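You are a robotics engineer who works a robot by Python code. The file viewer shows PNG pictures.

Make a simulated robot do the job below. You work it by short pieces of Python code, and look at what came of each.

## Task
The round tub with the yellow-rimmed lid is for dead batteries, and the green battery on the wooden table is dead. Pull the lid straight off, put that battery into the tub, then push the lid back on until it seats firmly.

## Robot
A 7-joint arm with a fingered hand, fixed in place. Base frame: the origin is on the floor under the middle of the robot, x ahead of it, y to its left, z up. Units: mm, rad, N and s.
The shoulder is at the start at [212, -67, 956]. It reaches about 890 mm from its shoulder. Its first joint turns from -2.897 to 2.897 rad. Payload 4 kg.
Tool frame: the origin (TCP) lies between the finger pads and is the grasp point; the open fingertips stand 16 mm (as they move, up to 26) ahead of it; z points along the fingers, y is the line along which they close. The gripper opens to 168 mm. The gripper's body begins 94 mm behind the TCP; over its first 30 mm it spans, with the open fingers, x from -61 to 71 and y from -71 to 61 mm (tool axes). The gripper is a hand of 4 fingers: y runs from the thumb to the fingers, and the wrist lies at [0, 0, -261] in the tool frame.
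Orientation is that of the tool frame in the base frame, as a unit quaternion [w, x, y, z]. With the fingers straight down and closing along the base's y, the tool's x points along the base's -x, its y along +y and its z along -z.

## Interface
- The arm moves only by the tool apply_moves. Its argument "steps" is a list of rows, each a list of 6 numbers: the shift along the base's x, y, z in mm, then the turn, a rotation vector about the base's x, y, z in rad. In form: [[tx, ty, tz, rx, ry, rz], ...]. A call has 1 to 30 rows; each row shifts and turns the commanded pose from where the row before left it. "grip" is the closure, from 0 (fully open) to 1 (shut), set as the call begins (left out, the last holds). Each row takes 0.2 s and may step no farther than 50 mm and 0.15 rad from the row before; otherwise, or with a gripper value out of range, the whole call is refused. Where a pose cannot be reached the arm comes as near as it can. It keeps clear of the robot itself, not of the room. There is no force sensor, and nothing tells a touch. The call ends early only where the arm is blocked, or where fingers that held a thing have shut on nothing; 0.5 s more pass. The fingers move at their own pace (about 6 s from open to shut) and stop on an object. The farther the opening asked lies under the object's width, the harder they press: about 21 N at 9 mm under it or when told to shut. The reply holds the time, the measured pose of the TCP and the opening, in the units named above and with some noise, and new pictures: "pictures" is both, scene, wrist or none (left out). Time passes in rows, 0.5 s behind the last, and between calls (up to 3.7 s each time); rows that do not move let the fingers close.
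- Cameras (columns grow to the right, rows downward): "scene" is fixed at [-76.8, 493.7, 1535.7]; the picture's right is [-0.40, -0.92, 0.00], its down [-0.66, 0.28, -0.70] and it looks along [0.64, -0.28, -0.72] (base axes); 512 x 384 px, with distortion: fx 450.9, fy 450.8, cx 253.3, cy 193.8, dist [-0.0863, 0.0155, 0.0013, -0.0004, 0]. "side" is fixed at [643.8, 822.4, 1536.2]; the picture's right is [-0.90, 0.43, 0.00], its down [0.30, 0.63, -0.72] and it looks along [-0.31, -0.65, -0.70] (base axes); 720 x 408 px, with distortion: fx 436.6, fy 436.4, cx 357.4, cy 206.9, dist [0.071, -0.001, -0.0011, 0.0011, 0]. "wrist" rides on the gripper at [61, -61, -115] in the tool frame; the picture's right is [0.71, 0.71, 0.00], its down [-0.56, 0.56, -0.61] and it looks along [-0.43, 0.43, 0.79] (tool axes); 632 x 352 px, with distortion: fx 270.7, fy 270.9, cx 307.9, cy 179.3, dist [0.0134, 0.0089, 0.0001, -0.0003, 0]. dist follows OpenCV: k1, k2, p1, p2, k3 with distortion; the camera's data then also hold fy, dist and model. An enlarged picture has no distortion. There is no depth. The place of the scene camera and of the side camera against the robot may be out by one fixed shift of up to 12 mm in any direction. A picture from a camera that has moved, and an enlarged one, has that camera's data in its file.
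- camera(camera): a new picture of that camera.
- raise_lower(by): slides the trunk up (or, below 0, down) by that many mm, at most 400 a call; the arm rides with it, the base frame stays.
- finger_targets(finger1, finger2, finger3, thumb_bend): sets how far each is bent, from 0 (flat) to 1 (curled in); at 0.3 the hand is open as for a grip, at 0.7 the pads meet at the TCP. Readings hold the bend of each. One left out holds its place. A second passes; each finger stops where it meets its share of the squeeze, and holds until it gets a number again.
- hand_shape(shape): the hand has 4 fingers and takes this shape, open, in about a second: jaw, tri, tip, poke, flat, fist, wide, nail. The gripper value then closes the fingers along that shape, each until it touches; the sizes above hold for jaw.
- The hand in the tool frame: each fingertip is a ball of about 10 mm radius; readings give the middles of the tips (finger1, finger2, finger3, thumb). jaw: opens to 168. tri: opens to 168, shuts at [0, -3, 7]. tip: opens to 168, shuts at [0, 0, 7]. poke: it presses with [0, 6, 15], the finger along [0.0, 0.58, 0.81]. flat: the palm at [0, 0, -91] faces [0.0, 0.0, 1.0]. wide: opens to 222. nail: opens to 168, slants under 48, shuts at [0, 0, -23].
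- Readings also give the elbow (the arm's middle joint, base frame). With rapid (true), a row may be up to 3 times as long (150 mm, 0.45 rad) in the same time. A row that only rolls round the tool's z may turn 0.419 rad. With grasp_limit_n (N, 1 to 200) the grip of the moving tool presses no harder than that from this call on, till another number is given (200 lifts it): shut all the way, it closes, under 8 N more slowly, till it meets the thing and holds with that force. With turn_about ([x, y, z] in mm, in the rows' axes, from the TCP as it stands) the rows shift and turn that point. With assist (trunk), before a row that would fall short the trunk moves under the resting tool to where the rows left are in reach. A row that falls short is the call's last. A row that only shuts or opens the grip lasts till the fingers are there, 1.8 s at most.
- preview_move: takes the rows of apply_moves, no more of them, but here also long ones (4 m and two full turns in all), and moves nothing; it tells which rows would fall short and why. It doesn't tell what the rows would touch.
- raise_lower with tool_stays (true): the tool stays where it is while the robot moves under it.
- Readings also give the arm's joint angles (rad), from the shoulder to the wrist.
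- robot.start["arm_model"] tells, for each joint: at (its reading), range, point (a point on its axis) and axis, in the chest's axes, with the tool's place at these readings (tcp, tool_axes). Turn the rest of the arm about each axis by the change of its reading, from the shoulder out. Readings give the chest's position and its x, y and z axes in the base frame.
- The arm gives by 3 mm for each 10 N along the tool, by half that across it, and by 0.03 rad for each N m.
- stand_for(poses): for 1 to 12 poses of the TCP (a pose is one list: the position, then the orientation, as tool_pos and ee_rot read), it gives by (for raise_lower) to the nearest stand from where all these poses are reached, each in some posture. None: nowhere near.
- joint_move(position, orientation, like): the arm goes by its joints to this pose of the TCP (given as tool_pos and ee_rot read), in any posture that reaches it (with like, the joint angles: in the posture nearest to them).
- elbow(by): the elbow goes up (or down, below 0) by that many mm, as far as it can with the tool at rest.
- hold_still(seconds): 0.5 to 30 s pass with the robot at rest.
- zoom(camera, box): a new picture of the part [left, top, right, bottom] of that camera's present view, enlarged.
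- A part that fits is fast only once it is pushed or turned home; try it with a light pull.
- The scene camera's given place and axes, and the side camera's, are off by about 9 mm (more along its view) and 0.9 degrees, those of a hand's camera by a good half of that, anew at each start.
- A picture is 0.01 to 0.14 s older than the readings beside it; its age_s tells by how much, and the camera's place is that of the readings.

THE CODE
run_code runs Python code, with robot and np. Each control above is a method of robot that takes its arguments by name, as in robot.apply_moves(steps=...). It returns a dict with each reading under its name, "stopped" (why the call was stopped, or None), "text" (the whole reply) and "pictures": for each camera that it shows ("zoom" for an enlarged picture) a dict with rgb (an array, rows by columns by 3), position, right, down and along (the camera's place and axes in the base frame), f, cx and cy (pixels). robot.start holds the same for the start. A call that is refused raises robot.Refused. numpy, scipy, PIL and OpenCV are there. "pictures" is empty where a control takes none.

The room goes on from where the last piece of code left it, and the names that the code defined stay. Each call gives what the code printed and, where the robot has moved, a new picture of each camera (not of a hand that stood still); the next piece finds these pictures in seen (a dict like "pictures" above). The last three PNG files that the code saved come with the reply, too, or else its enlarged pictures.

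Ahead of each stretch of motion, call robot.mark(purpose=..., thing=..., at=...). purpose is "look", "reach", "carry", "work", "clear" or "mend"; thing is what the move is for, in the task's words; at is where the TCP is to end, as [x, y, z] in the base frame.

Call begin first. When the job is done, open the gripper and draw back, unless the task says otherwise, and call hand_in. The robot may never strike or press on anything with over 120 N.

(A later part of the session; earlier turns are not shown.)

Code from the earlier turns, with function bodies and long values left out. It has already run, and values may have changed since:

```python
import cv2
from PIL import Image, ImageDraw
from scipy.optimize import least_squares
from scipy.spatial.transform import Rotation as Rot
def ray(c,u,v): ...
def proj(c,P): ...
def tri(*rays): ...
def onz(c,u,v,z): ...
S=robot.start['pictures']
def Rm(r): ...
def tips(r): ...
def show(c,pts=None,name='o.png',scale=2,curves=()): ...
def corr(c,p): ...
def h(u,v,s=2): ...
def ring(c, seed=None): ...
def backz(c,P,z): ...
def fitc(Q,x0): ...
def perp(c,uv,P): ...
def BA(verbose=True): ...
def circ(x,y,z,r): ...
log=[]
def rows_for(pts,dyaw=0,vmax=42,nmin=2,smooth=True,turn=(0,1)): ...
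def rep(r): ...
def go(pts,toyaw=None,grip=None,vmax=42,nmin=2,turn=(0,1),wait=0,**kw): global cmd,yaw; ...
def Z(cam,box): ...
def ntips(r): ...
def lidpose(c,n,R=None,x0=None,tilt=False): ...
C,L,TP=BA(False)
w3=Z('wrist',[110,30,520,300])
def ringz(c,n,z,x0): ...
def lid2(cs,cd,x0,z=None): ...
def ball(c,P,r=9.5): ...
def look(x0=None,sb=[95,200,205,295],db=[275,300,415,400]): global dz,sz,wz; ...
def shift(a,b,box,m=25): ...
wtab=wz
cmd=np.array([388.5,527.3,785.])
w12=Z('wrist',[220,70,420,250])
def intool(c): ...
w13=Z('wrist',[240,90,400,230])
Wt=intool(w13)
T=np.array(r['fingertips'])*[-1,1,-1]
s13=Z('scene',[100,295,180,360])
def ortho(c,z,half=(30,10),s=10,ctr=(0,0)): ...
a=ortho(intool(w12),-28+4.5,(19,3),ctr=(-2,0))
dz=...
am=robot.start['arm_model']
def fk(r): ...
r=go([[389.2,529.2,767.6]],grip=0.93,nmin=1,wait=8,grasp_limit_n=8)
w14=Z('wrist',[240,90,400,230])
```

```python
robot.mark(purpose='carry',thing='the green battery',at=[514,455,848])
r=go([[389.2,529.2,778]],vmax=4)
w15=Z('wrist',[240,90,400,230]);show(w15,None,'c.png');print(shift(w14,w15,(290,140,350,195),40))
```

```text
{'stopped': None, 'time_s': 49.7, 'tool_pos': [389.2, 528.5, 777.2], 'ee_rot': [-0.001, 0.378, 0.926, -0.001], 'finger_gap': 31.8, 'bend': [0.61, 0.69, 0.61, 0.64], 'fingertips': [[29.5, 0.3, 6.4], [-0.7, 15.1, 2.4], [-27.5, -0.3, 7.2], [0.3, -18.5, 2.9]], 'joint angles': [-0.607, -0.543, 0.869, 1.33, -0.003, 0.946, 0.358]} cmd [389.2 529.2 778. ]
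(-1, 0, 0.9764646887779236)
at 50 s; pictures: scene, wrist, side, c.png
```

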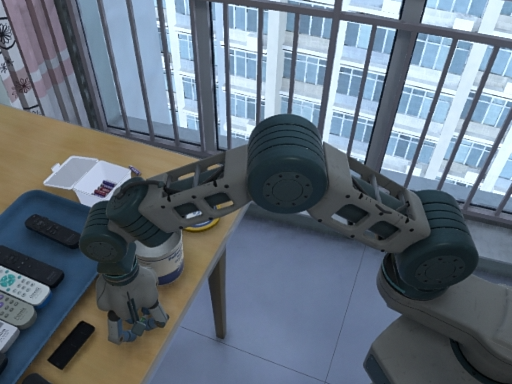

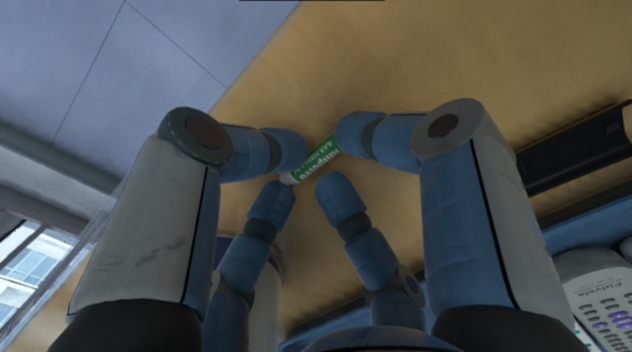

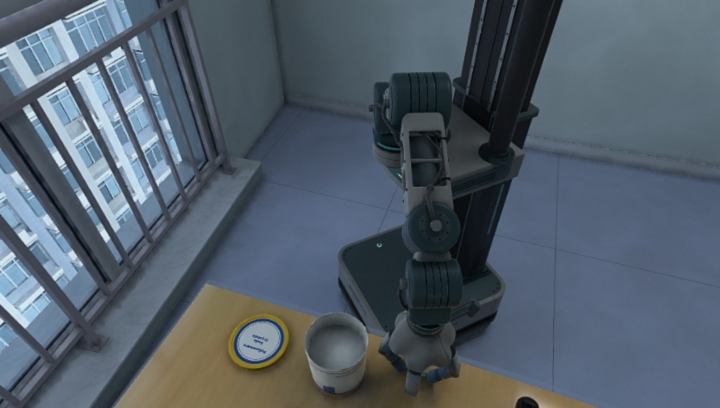

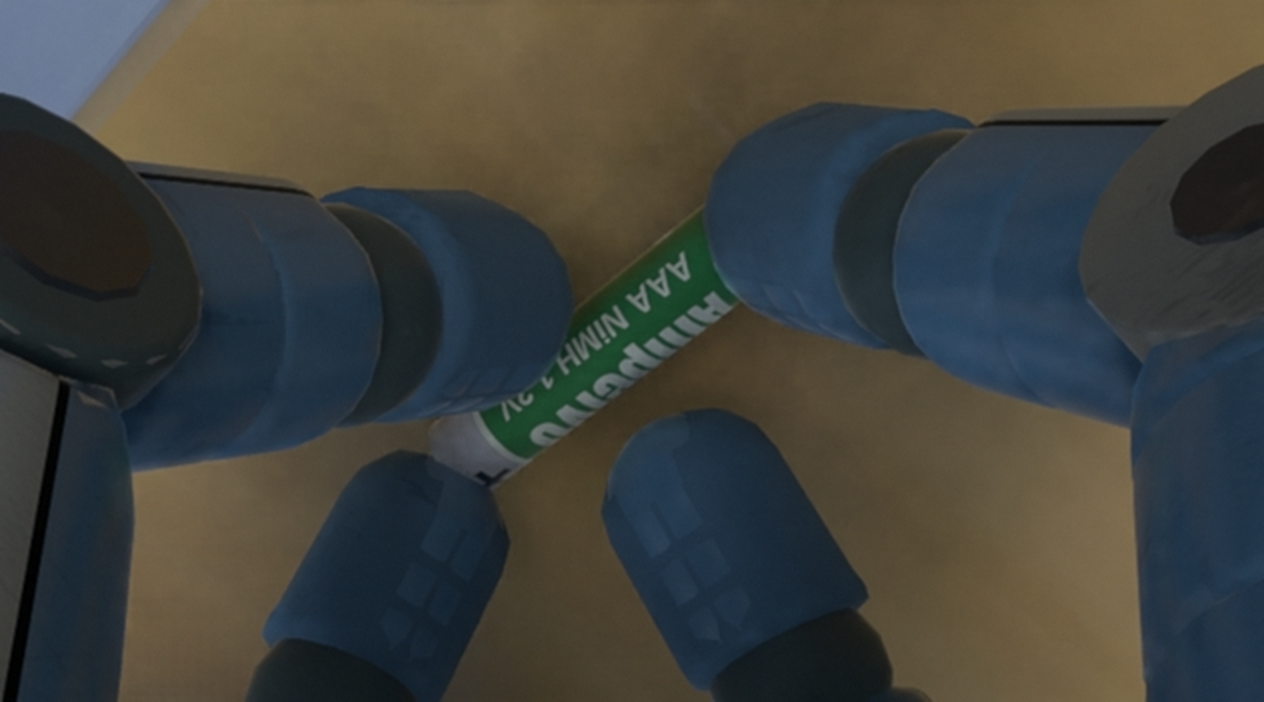

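```python
def sub(a,b,box):
    x0,y0,x1,y1=box;g=lambda c:cv2.cvtColor(c['rgb'],cv2.COLOR_RGB2GRAY).astype(np.float32)
    M=np.array([[1,0,x0],[0,1,y0]],np.float32)
    cc,M=cv2.findTransformECC(g(a)[y0:y1,x0:x1],g(b),M,cv2.MOTION_TRANSLATION,(3,100,1e-6),None,3)
    return M[0,2]-x0,M[1,2]-y0,cc
print(sub(w14,w15,(290,140,345,195)))
r=go([[389.2,529.2,786]],vmax=5)
w16=Z('wrist',[240,90,400,230]);print(sub(w15,w16,(290,140,345,195)),sub(w14,w15,(570,70,630,135)),sub(w15,w16,(570,70,630,135)))
```

```text
(np.float32(-0.7704773), np.float32(-0.055236816), 0.9884444188979743)
{'stopped': None, 'time_s': 52.8, 'tool_pos': [389.3, 529.5, 785.4], 'ee_rot': [-0.001, 0.378, 0.926, -0.001], 'finger_gap': 31.8, 'bend': [0.61, 0.69, 0.61, 0.64], 'fingertips': [[29.5, 0.3, 6.4], [-0.7, 15.1, 2.4], [-27.5, -0.3, 7.2], [0.3, -18.5, 2.9]], 'joint angles': [-0.607, -0.545, 0.848, 1.333, -0.003, 0.962, 0.36]} cmd [389.2 529.2 786. ]
(np.float32(0.00869751), np.float32(0.026855469), 0.9853754726291164) (np.float32(-1.4277954), np.float32(0.5071106), 0.9968230690982868) (np.float32(0.014831543), np.float32(-0.057052612), 0.9985289876297224)
at 53 s; pictures: scene, wrist, side, 110_zoom.png
```

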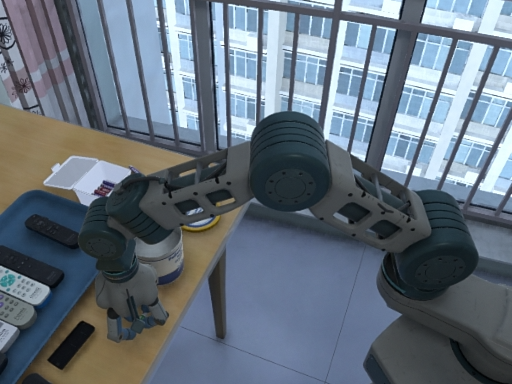

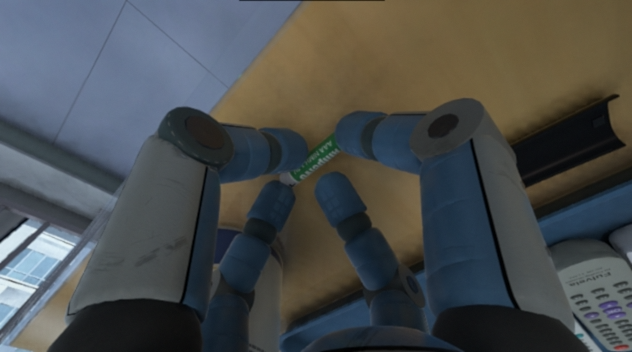

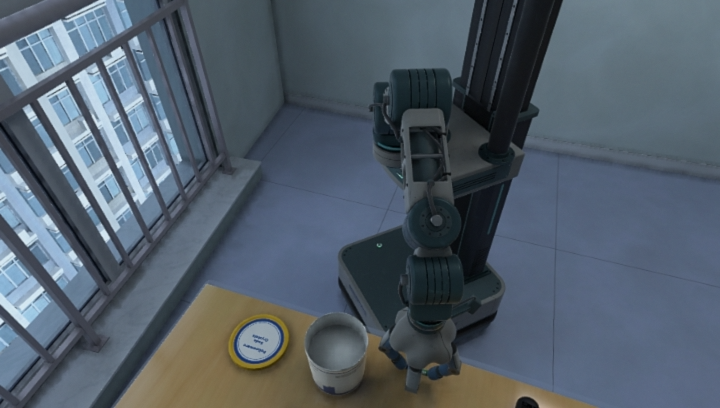

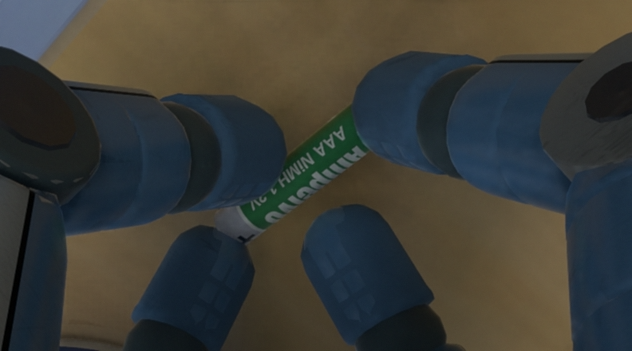

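```python
robot.mark(purpose='carry',thing='the green battery',at=[513.7,455.2,856])
pts=[[389.2,529.2,860],[389.2,529.2,908],[513.7,455.2,908],[513.7,455.2,890],[513.7,455.2,866]]
print(np.cumsum(rows_for(pts,vmax=24)[:,:3],0)+cmd)
r=go(pts,vmax=24)
w17=Z('wrist',[170,30,460,280]);Wt=intool(w17)
show(Wt,None,'c.png',curves=[circ(0,0,860-r['tool_pos'][2],54.6)])
s17=Z('scene',[110,190,205,290]);d17=Z('side',[280,290,400,400]);show(s17,None,'a.png');show(d17,None,'b.png')
```

```text
[[389.2   529.2   790.577]
 [389.2   529.2   804.307]
 [389.2   529.2   827.191]
 [389.2   529.2   850.076]
 [389.2   529.2   872.96 ]
 [393.051 526.911 894.455]
 [410.623 516.467 903.956]
 [430.072 504.907 907.251]
 [449.728 493.223 908.   ]
 [469.398 481.532 907.79 ]
 [489.047 469.853 906.764]
 [508.479 458.303 903.515]
 [513.7   455.2   884.307]
 [513.7   455.2   870.577]
 [513.7   455.2   866.   ]]
{'stopped': None, 'time_s': 56.5, 'tool_pos': [512.5, 456.9, 864.8], 'ee_rot': [-0.001, 0.378, 0.926, -0.001], 'finger_gap': 31.8, 'bend': [0.61, 0.69, 0.61, 0.64], 'fingertips': [[29.5, 0.3, 6.4], [-0.7, 15.1, 2.4], [-27.5, -0.3, 7.2], [0.3, -18.5, 2.9]], 'joint angles': [-0.492, -0.396, 0.77, 1.18, -0.003, 1.196, 0.096]} cmd [513.7 455.2 866. ]
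at 57 s; pictures: scene, wrist, side, c.png, a.png, b.png
```

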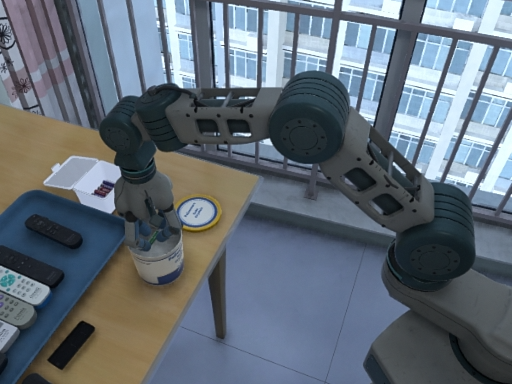

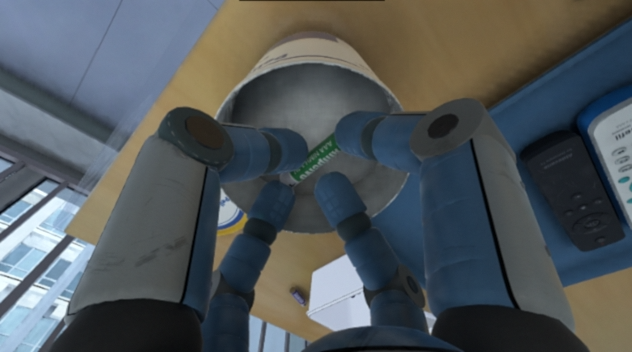

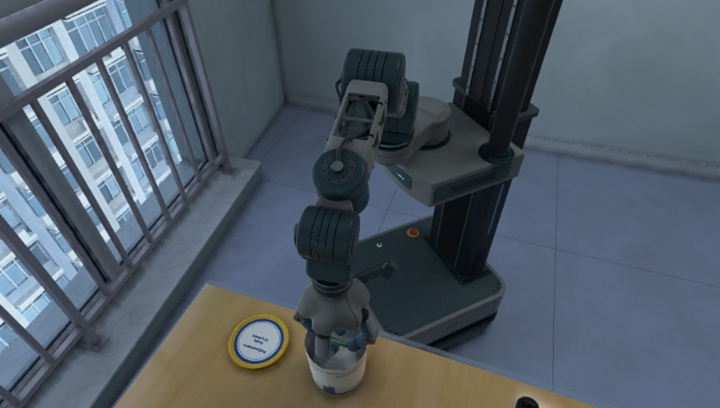

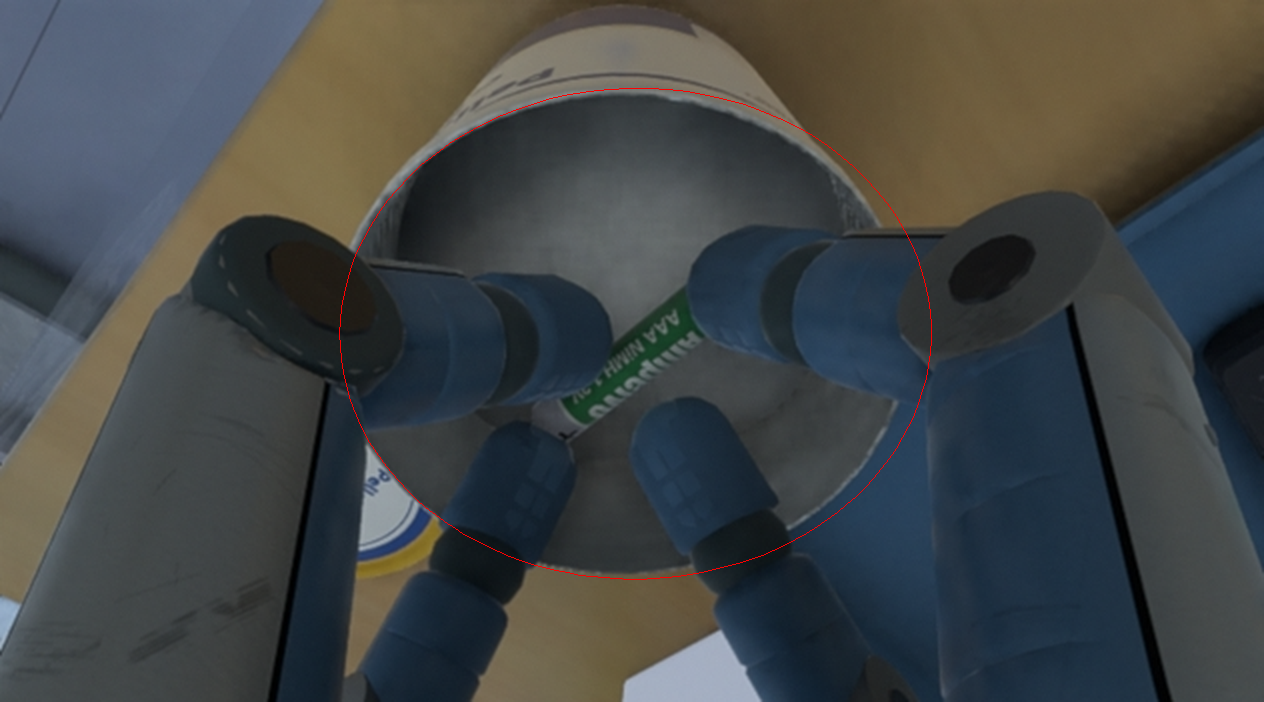

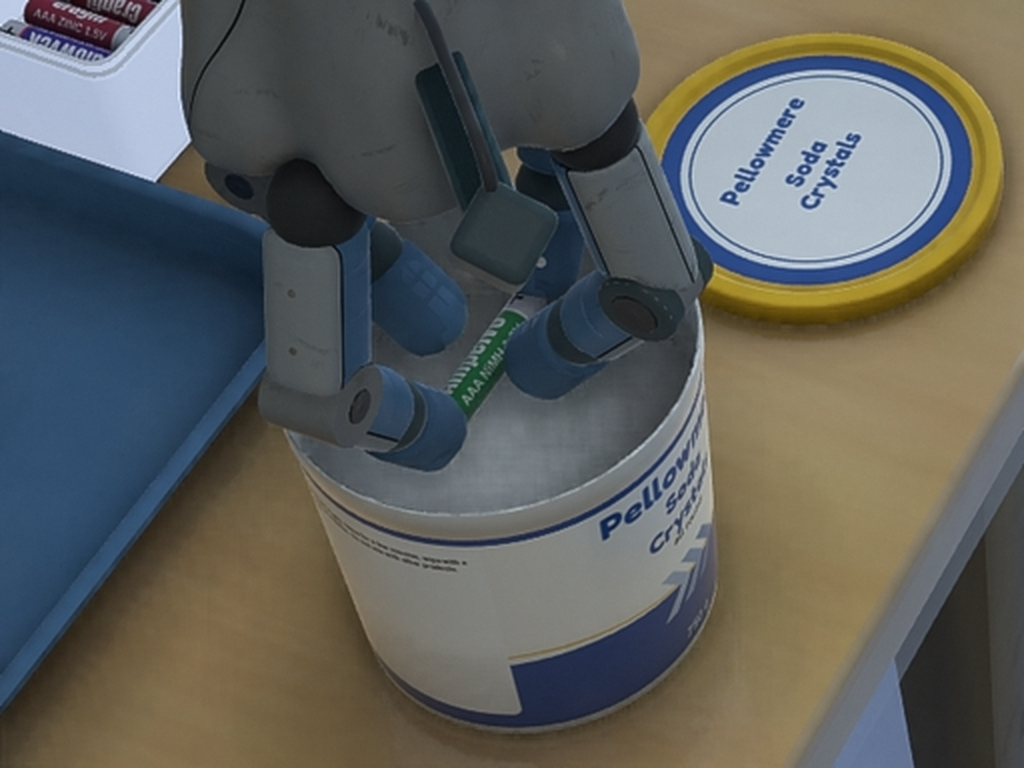

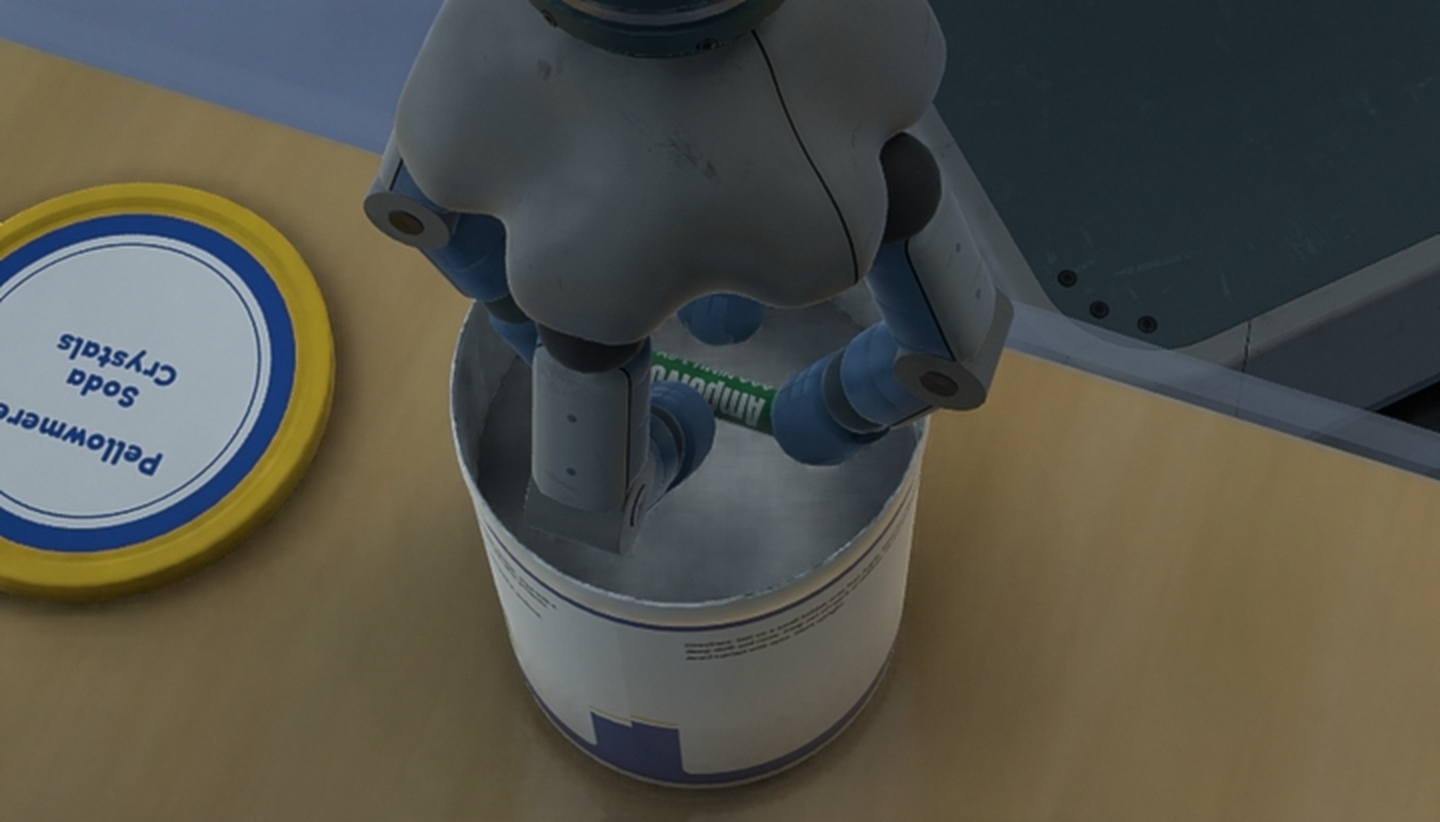

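```python
r=go([[514.2,454.4,855]],vmax=5)
robot.mark(purpose='clear',thing='the green battery',at=[514,454,900])
r=robot.apply_moves(steps=[[0]*6],grip=0.725);rep(r)
w18=Z('wrist',[170,30,460,280]);d18=Z('side',[280,290,400,400]);print(sub(d17,d18,(290,345,345,385)))
```

```text
{'stopped': None, 'time_s': 60.5, 'tool_pos': [513.3, 455.3, 853.4], 'ee_rot': [-0.001, 0.378, 0.926, -0.001], 'finger_gap': 31.8, 'bend': [0.61, 0.69, 0.61, 0.64], 'fingertips': [[29.5, 0.3, 6.4], [-0.7, 15.1, 2.4], [-27.5, -0.3, 7.2], [0.3, -18.5, 2.9]], 'joint angles': [-0.487, -0.401, 0.782, 1.199, -0.003, 1.164, 0.094]} cmd [514.2 454.4 855. ]
{'stopped': None, 'time_s': 61.5, 'tool_pos': [513.2, 455.2, 853.7], 'ee_rot': [-0.001, 0.378, 0.926, -0.001], 'finger_gap': 46.5, 'bend': [0.59, 0.59, 0.59, 0.59], 'fingertips': [[32.7, -0.1, 7.0], [-0.6, 31.7, 6.2], [-32.3, -0.7, 7.0], [-0.9, -32.1, 6.5]], 'joint angles': [-0.485, -0.401, 0.782, 1.199, -0.003, 1.164, 0.094]} cmd [514.2 454.4 855. ]
(np.float32(0.008972168), np.float32(-0.035827637), 0.9996596787430897)
at 62 s; pictures: scene, wrist, side, 119_zoom.png, 120_zoom.png
```

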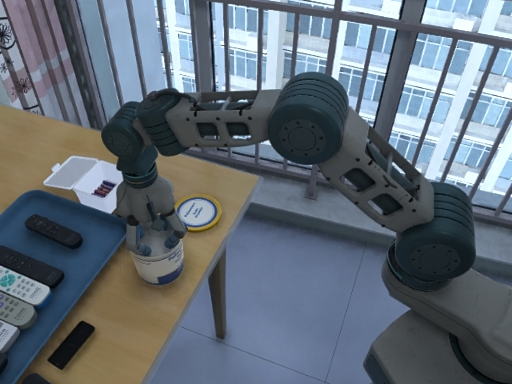

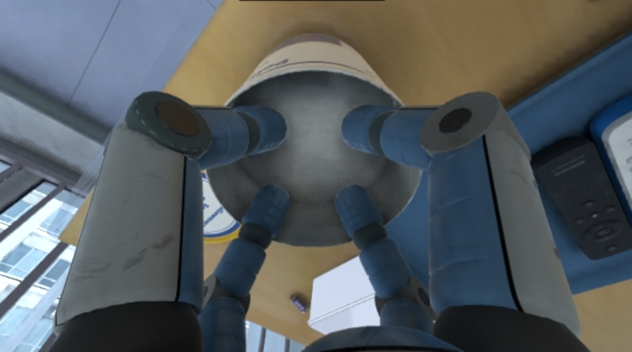

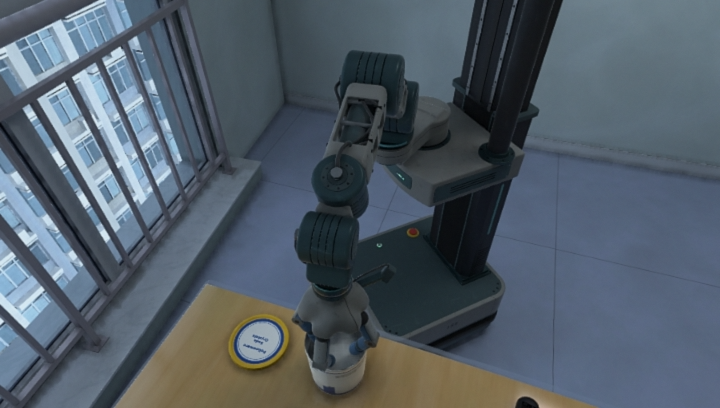

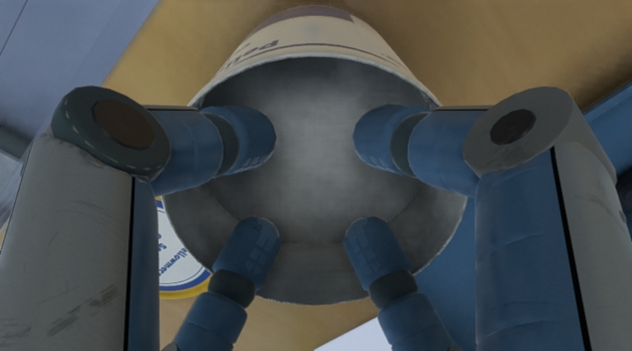

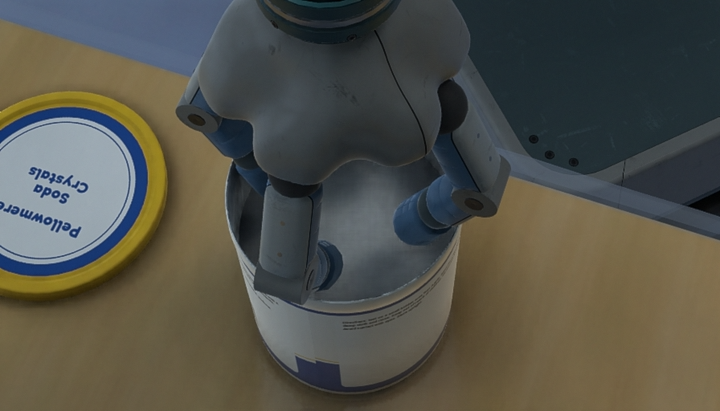

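```python
r=go([[514.2,454.4,895]],vmax=18)
w19=Z('wrist',[200,20,430,220]);d19=Z('side',[280,290,400,400]);s19=Z('scene',[110,190,205,290])
```

```text
{'stopped': None, 'time_s': 62.9, 'tool_pos': [515.2, 454.5, 895.4], 'ee_rot': [-0.001, 0.378, 0.926, -0.001], 'finger_gap': 46.5, 'bend': [0.59, 0.59, 0.59, 0.59], 'fingertips': [[32.7, -0.1, 7.0], [-0.1, 33.3, 6.6], [-32.3, -0.7, 7.0], [-0.9, -32.1, 6.5]], 'joint angles': [-0.501, -0.379, 0.733, 1.138, -0.005, 1.274, 0.089]} cmd [514.2 454.4 895. ]
at 63 s; pictures: scene, wrist, side, 123_zoom.png, 124_zoom.png, 125_zoom.png
```

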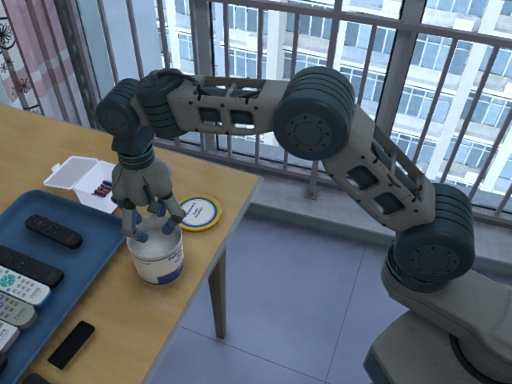

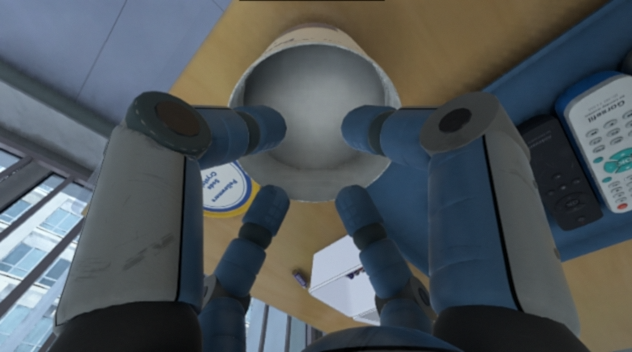

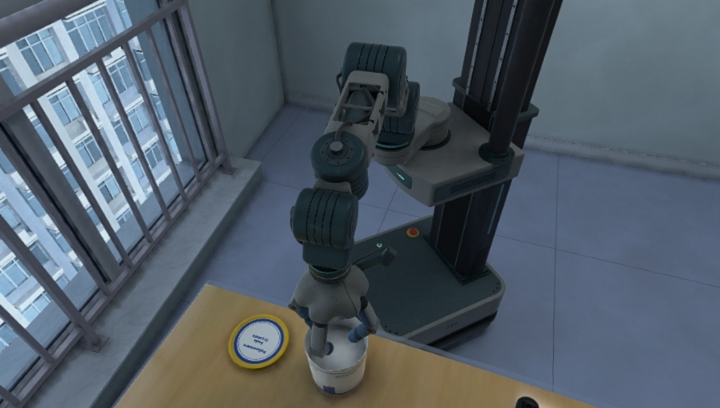

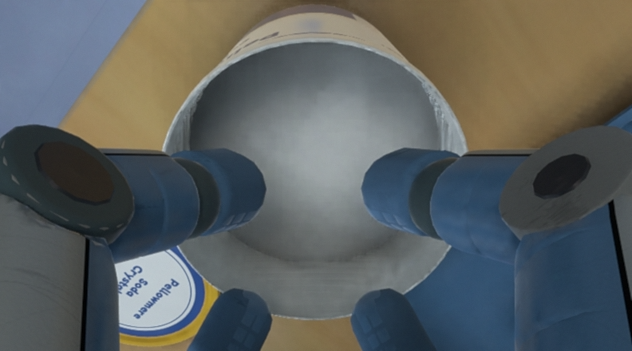

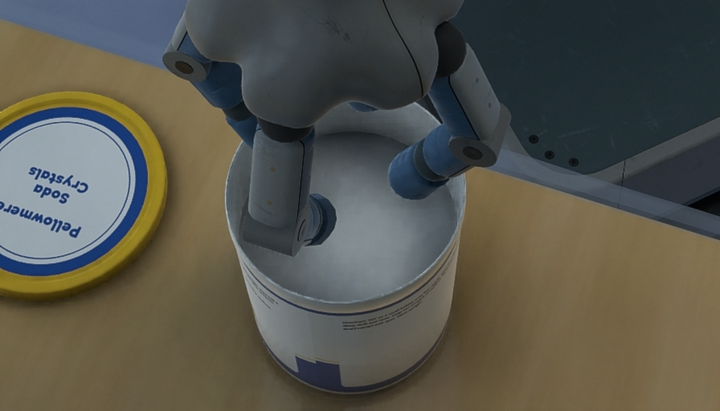

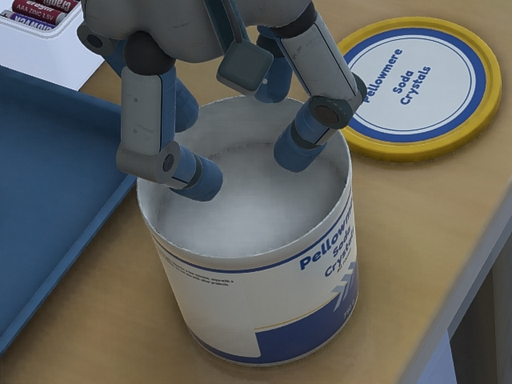

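```python
robot.mark(purpose='reach',thing='the yellow-rimmed lid',at=[630,335.3,766])
pts=[[570,397,900],[630,335.3,895],[630,335.3,840],[630,335.3,781]]
print(np.cumsum(rows_for(pts,nmin=15)[:,:3],0)+cmd)
r=go(pts,toyaw=0,grip=0.26,nmin=15,turn=(0,.55),grasp_limit_n=12)
look([630,335,760],sb=[110,170,240,290],db=[210,290,390,405])
def lidtool(w,x0):
    cc=intool(w);P=ring(w)
    def f(x):
        Q=backz(cc,P,x[2]);return np.linalg.norm(Q[:,:2]-x[:2],axis=1)-L[3]
    return least_squares(f,x0,loss='cauchy',f_scale=.3).x
print(lidtool(wz,[0,0,-20]),lidtool(wtab,[0,0,-7]),lidtool(w3,[0,0,-4]))
```

```text
[[517.166 451.349 895.266]
 [526.063 442.196 896.063]
 [540.895 426.94  897.35 ]
 [555.736 411.673 898.35 ]
 [570.592 396.394 898.75 ]
 [585.449 381.114 898.424]
 [600.294 365.848 897.476]
 [614.91  350.818 893.993]
 [627.102 338.28  882.482]
 [630.    335.3   862.001]
 [630.    335.3   840.685]
 [630.    335.3   819.369]
 [630.    335.3   798.053]
 [630.    335.3   785.263]
 [630.    335.3   781.   ]]
{'stopped': None, 'time_s': 66.4, 'tool_pos': [630.4, 335.6, 780.9], 'ee_rot': [-0.001, 0.001, 1.0, -0.002], 'finger_gap': 125.2, 'bend': [0.4, 0.41, 0.4, 0.4], 'fingertips': [[72.1, 0.5, 6.6], [0.1, 70.8, 6.9], [-71.5, -0.2, 7.3], [0.3, -70.3, 6.7]], 'joint angles': [-0.246, -0.379, 0.981, 1.103, 0.0, 1.059, -0.942]} cmd [630.  335.3 781. ]
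wrist (array([630.69 , 334.665, 760.315]), np.float64(0.12763604469920153)) rel [  0.29   -0.935 -20.585]
fixed (array([630.027, 336.568, 761.432]), [0.4185775622552732, 0.4185775622553363])
[  1.027  -0.362 -21.173] [ 0.837  0.24  -7.139] [-0.285 -0.411 -5.003]
at 66 s; pictures: scene, wrist, side, 128_zoom.png, 129_zoom.png, 130_zoom.png
```

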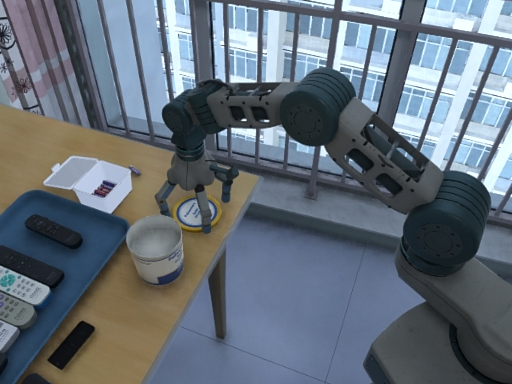

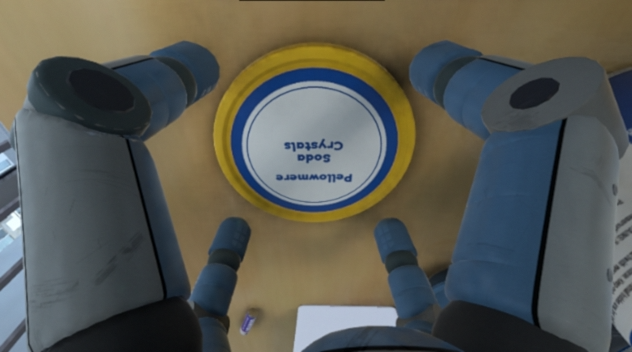

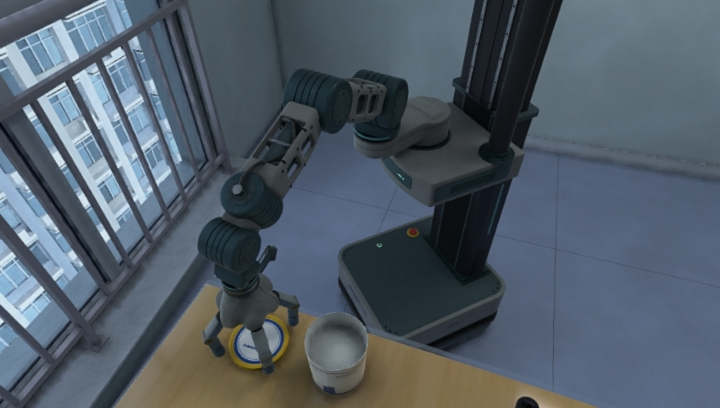

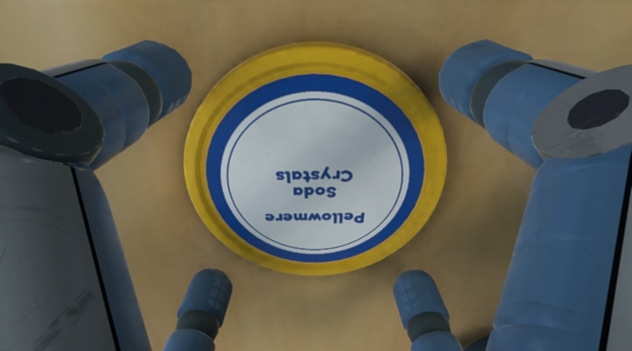

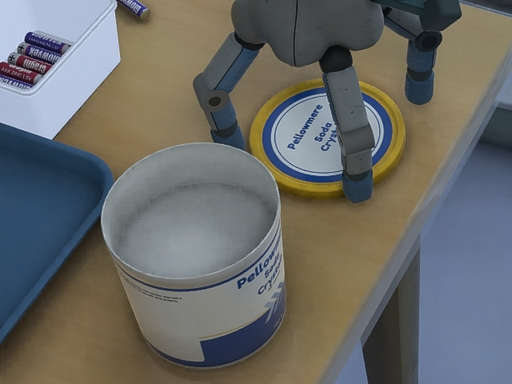

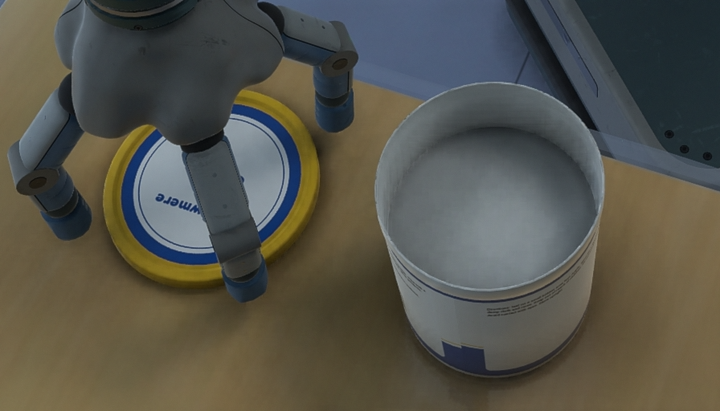

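```python
D=[]
for n in('scene','side'):
    a=cv2.GaussianBlur(S[n]['rgb'],(0,0),.8).astype(float);b=cv2.GaussianBlur(seen[n]['rgb'],(0,0),.8).astype(float)
    b*=np.median(a/(b+1));d=np.clip(np.abs(a-b).max(2)*4,0,255).astype(np.uint8);D.append(np.pad(d,((0,408-d.shape[0]),(0,0))))
Image.fromarray(np.hstack(D)).save('diff.png')
r=go([[630.5,335,766.3]],vmax=6,grip=0.28)
r=robot.apply_moves(steps=[[0]*6],grip=0.39,grasp_limit_n=6);rep(r)
w20=Z('wrist',[110,10,520,280]);print(lidtool(w20,[0,0,-7]))
```

```text
{'stopped': None, 'time_s': 67.5, 'tool_pos': [630.6, 335.3, 766.8], 'ee_rot': [-0.001, 0.001, 1.0, -0.002], 'finger_gap': 120.6, 'bend': [0.41, 0.41, 0.41, 0.41], 'fingertips': [[69.1, 0.6, 7.0], [0.3, 69.2, 6.3], [-69.0, 0.9, 7.3], [0.3, -69.9, 5.8]], 'joint angles': [-0.246, -0.377, 1.009, 1.107, 0.0, 1.03, -0.944]} cmd [630.5 335.  766.3]
{'stopped': None, 'time_s': 68.4, 'tool_pos': [630.6, 335.3, 766.8], 'ee_rot': [-0.001, 0.001, 1.0, -0.002], 'finger_gap': 111.8, 'bend': [0.43, 0.43, 0.43, 0.44], 'fingertips': [[67.0, -0.4, 7.4], [0.3, 67.0, 7.1], [-66.3, -0.3, 6.7], [0.2, -65.0, 5.8]], 'joint angles': [-0.246, -0.379, 1.009, 1.107, 0.002, 1.03, -0.944]} cmd [630.5 335.  766.3]
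[ 0.784 -0.022 -6.832]
at 68 s; pictures: scene, wrist, side, diff.png
```

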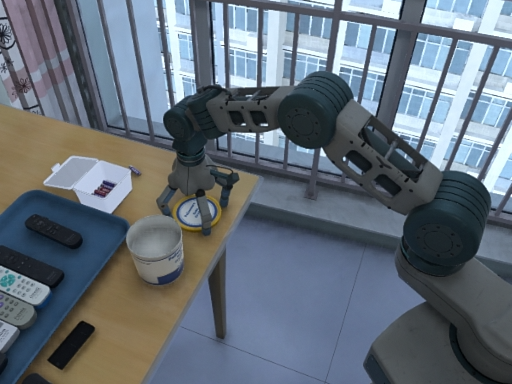

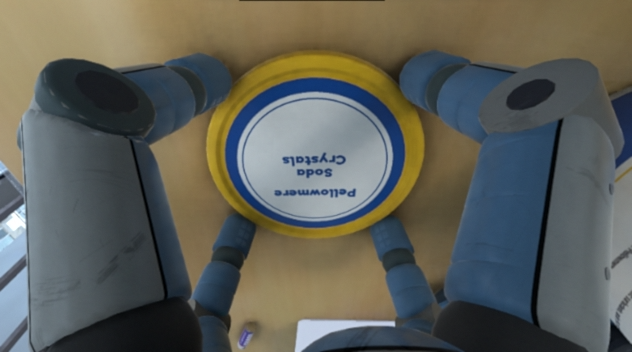

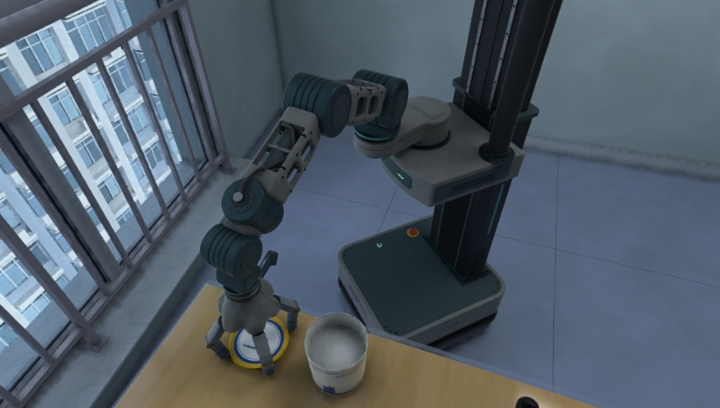

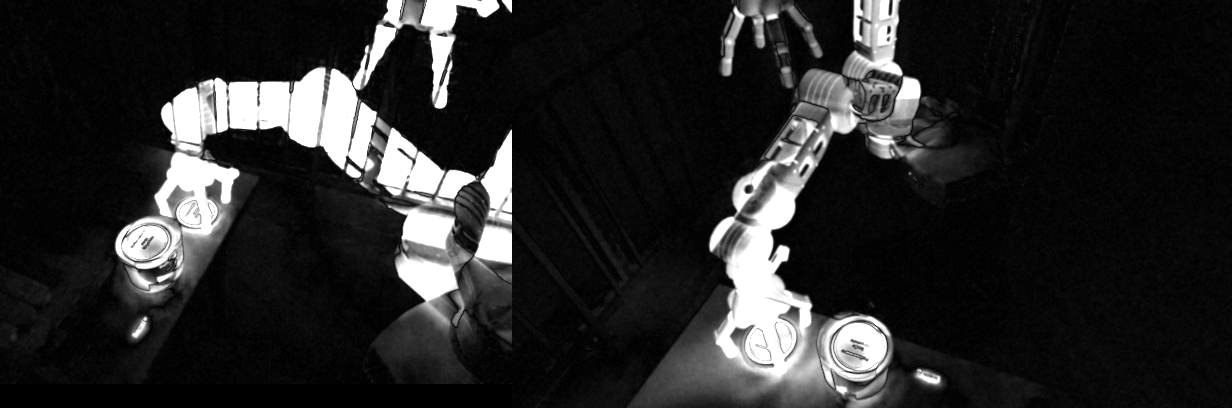

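```python
robot.mark(purpose='carry',thing='the yellow-rimmed lid',at=[513,455,868])
r=robot.apply_moves(steps=[[0]*6]*2+rows_for([[630.5,335,779]],vmax=5).tolist());cmd=np.array([630.5,335,779.]);rep(r)
w21=Z('wrist',[110,10,520,280]);print(lidtool(w21,[0,0,-7]))
```

```text
{'stopped': None, 'time_s': 69.9, 'tool_pos': [630.9, 335.1, 779.4], 'ee_rot': [-0.001, 0.001, 1.0, -0.002], 'finger_gap': 111.7, 'bend': [0.43, 0.43, 0.43, 0.44], 'fingertips': [[67.0, -0.4, 7.4], [0.3, 67.0, 7.1], [-66.3, -0.3, 6.7], [0.2, -65.0, 5.8]], 'joint angles': [-0.246, -0.377, 0.986, 1.103, 0.0, 1.054, -0.946]} cmd [630.5 335.  779. ]
[ 0.786 -0.056 -6.85 ]
at 70 s; pictures: scene, wrist, side, 137_zoom.png
```

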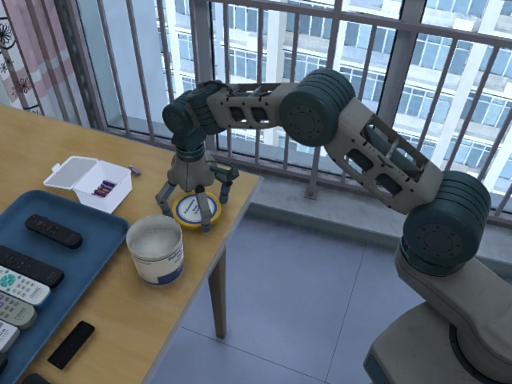

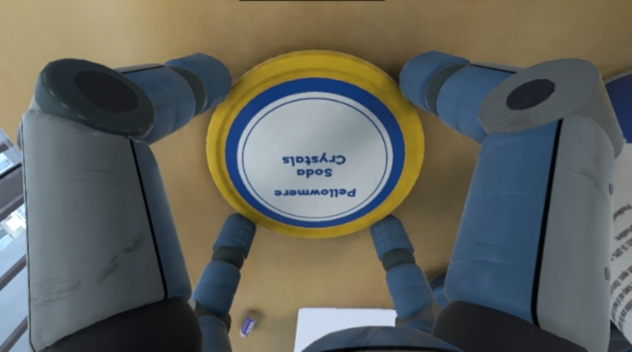

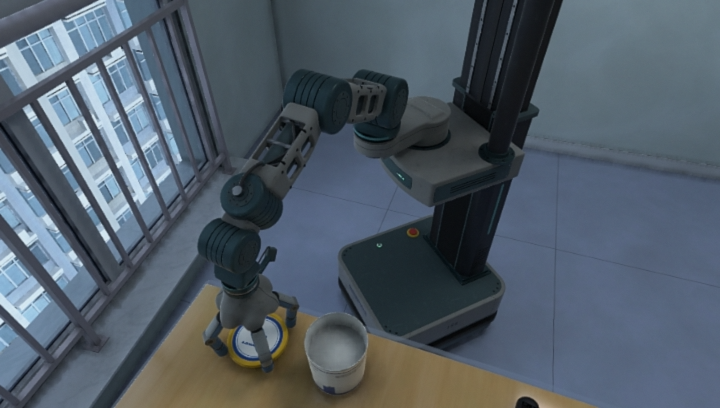

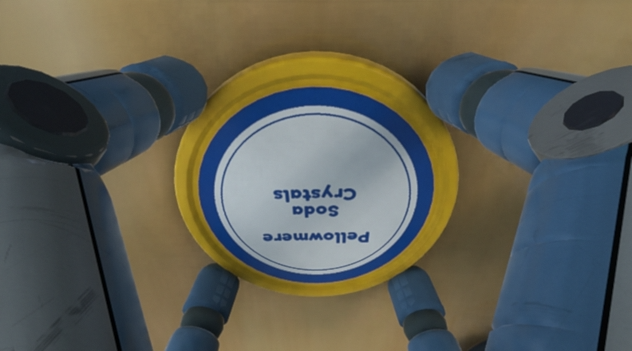

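```python
sE=Z('scene',[118,208,194,292]);dE=Z('side',[292,306,382,400])
from scipy.ndimage import map_coordinates
def edgefit(c,n,z,R0,angs,x0=(513.8,455.1),dark=False):
    cc=corr(c,C[n]);im=c['rgb'].astype(float);Q=[]
    for a in np.radians(angs):
        rs=np.arange(R0-2.5,R0+2.5,.05);P=np.c_[x0[0]+rs*np.cos(a),x0[1]+rs*np.sin(a),np.full(len(rs),z)];uv=proj(cc,P)
        v=np.array([map_coordinates(im[...,k],uv[:,::-1].T,order=1) for k in range(3)]);s=v[2]-v[0]
        g=np.abs(np.gradient(s))**2;Q.append((P*g[:,None]).sum(0)/g.sum())
    return np.array(Q)
for z in(859,860,861):
    print(z,fitc(edgefit(sE,'scene',z,54.6,np.arange(-90,85,3)),[513.8,455.1,54.6])[0],fitc(edgefit(dE,'side',z,54.6,np.arange(160,335,3)),[513.8,455.1,54.6])[0])
pts=[[630.5,335,850],[630.5,335,908],[513,455,908],[513,455,895],[513,455,882]]
print(np.cumsum(rows_for(pts,vmax=24)[:,:3],0)+cmd)
r=go(pts,vmax=24)
look([513,455,875]);print(lidtool(wz,[0,0,-7]));s22,d22=sz,dz
```

```text
859 [513.509 454.631  54.752] [513.527 454.592  54.417]
860 [512.541 454.729  54.767] [513.714 455.103  54.32 ]
861 [511.788 454.791  54.693] [513.877 455.629  54.254]
[[630.5   335.    783.782]
 [630.5   335.    798.129]
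 [630.5   335.    822.039]
 [630.5   335.    845.95 ]
 [630.5   335.    869.861]
 [626.584 339.    892.049]
 [611.835 354.063 902.653]
 [595.345 370.903 906.534]
 [578.654 387.949 908.   ]
 [561.926 405.033 907.961]
 [545.2   422.115 907.563]
 [528.491 439.179 906.464]
 [513.    455.    901.129]
 [513.    455.    886.782]
 [513.    455.    882.   ]]
{'stopped': None, 'time_s': 73.5, 'tool_pos': [512.7, 455.8, 882.1], 'ee_rot': [0.0, -0.002, 1.0, 0.001], 'finger_gap': 111.7, 'bend': [0.43, 0.43, 0.43, 0.44], 'fingertips': [[67.0, -0.4, 7.4], [0.3, 67.0, 7.1], [-66.3, -0.3, 6.7], [0.2, -65.0, 5.8]], 'joint angles': [-0.391, -0.527, 0.78, 1.108, 0.0, 1.253, -0.656]} cmd [513. 455. 882.]
wrist (array([512.463, 456.31 , 875.114]), np.float64(0.1365820754764293)) rel [-0.237  0.51  -6.986]
fixed (array([513.293, 455.606, 874.528]), [0.006088839217355185, 0.00608883921729039])
[ 0.776 -0.058 -6.82 ]
at 74 s; pictures: scene, wrist, side, 142_zoom.png, 143_zoom.png, 144_zoom.png
```

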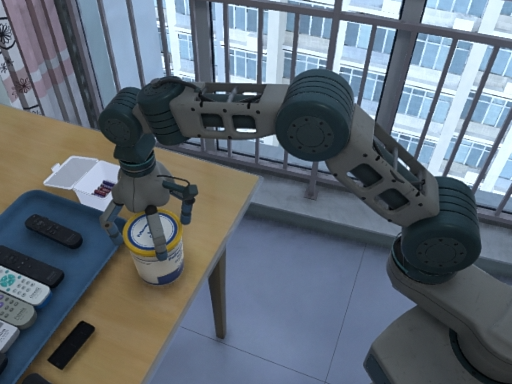

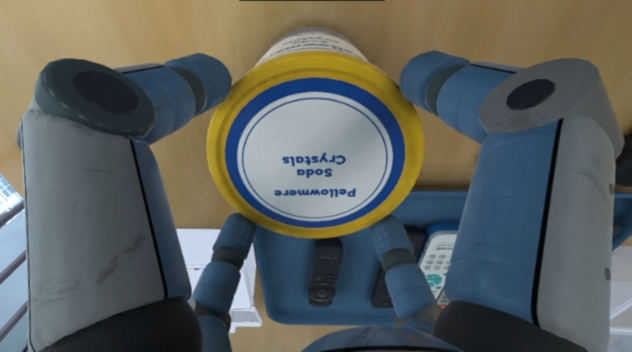

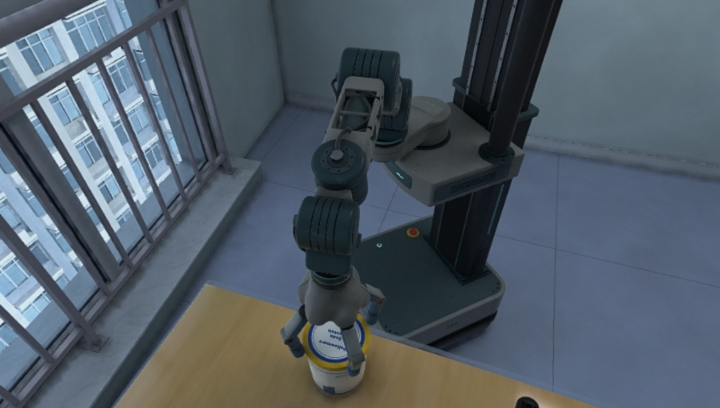

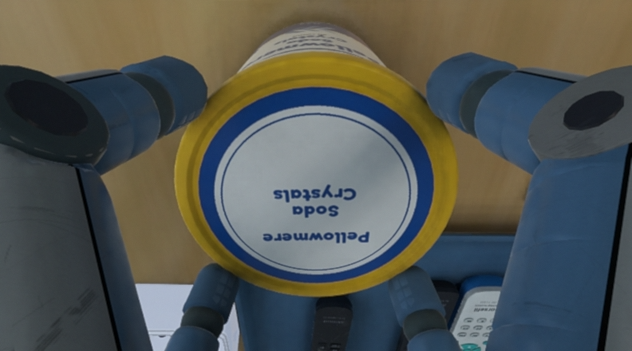

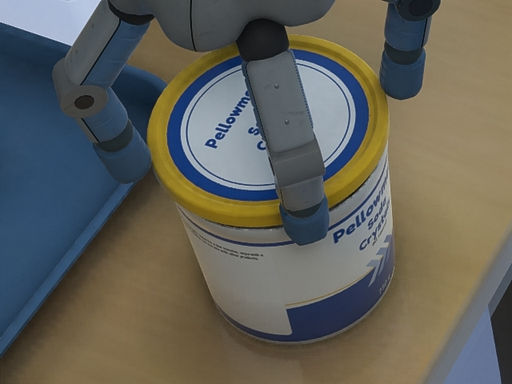

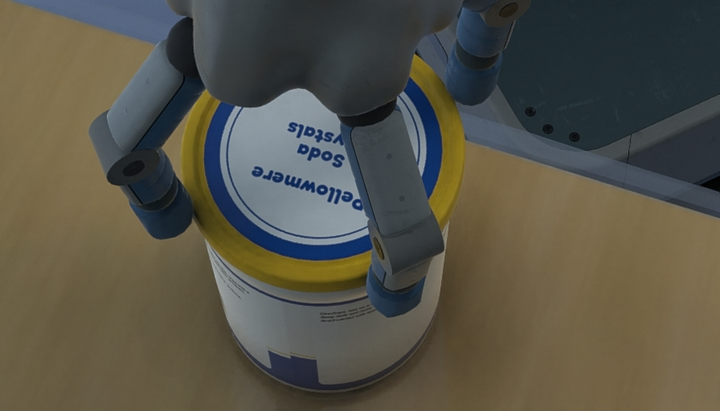

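```python
r=go([[513.2,454.3,876]],vmax=4)
look([513,455,868]);p=lid2(sz,dz,[513.5,454.6],868)[0];e=np.array([513.52,454.62])-p[:2];print('err',e)
if np.linalg.norm(e)<0.9:
    r=go([[513.2+e[0],454.3+e[1],869.3]],vmax=3)
    look([513,455,862]);print(lidtool(wz,[0,0,-7]),sub(s22,sz,(270,290,340,335)),sub(d22,dz,(255,340,325,385)))
```

```text
{'stopped': None, 'time_s': 74.4, 'tool_pos': [514.6, 454.8, 874.7], 'ee_rot': [0.0, -0.002, 1.0, 0.001], 'finger_gap': 111.7, 'bend': [0.43, 0.43, 0.43, 0.44], 'fingertips': [[67.0, -0.4, 7.4], [-0.3, 67.0, 6.4], [-66.3, -0.3, 6.7], [0.2, -65.0, 5.8]], 'joint angles': [-0.387, -0.529, 0.787, 1.117, 0.0, 1.237, -0.656]} cmd [513.2 454.3 876. ]
wrist (array([514.293, 455.776, 868.373]), np.float64(0.132215112069332)) rel [-0.307  0.976 -6.327]
fixed (array([513.993, 455.251, 868.366]), [0.0070454947382401585, 0.007045494738204415])
err [-0.481 -0.64 ]
{'stopped': None, 'time_s': 75.7, 'tool_pos': [514.0, 453.4, 870.8], 'ee_rot': [0.0, -0.002, 1.0, 0.001], 'finger_gap': 111.7, 'bend': [0.43, 0.43, 0.43, 0.44], 'fingertips': [[67.0, -0.4, 7.4], [-0.3, 67.0, 6.4], [-66.3, -0.3, 6.7], [0.2, -65.0, 5.8]], 'joint angles': [-0.382, -0.536, 0.791, 1.133, 0.0, 1.218, -0.654]} cmd [512.719 453.66  869.3  ]
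wrist (array([514.083, 454.663, 864.333]), np.float64(0.1352199361663864)) rel [ 0.083  1.263 -6.467]
fixed (array([513.466, 454.25 , 863.196]), [0.03775028986442537, 0.037750289864305425])
[ 0.811 -0.13  -6.8  ] (np.float32(0.036468506), np.float32(-0.108306885), 0.9991414564776611) (np.float32(-0.008682251), np.float32(-0.046417236), 0.99956823255464)
at 76 s; pictures: scene, wrist, side, 151_zoom.png, 152_zoom.png, 153_zoom.png
```

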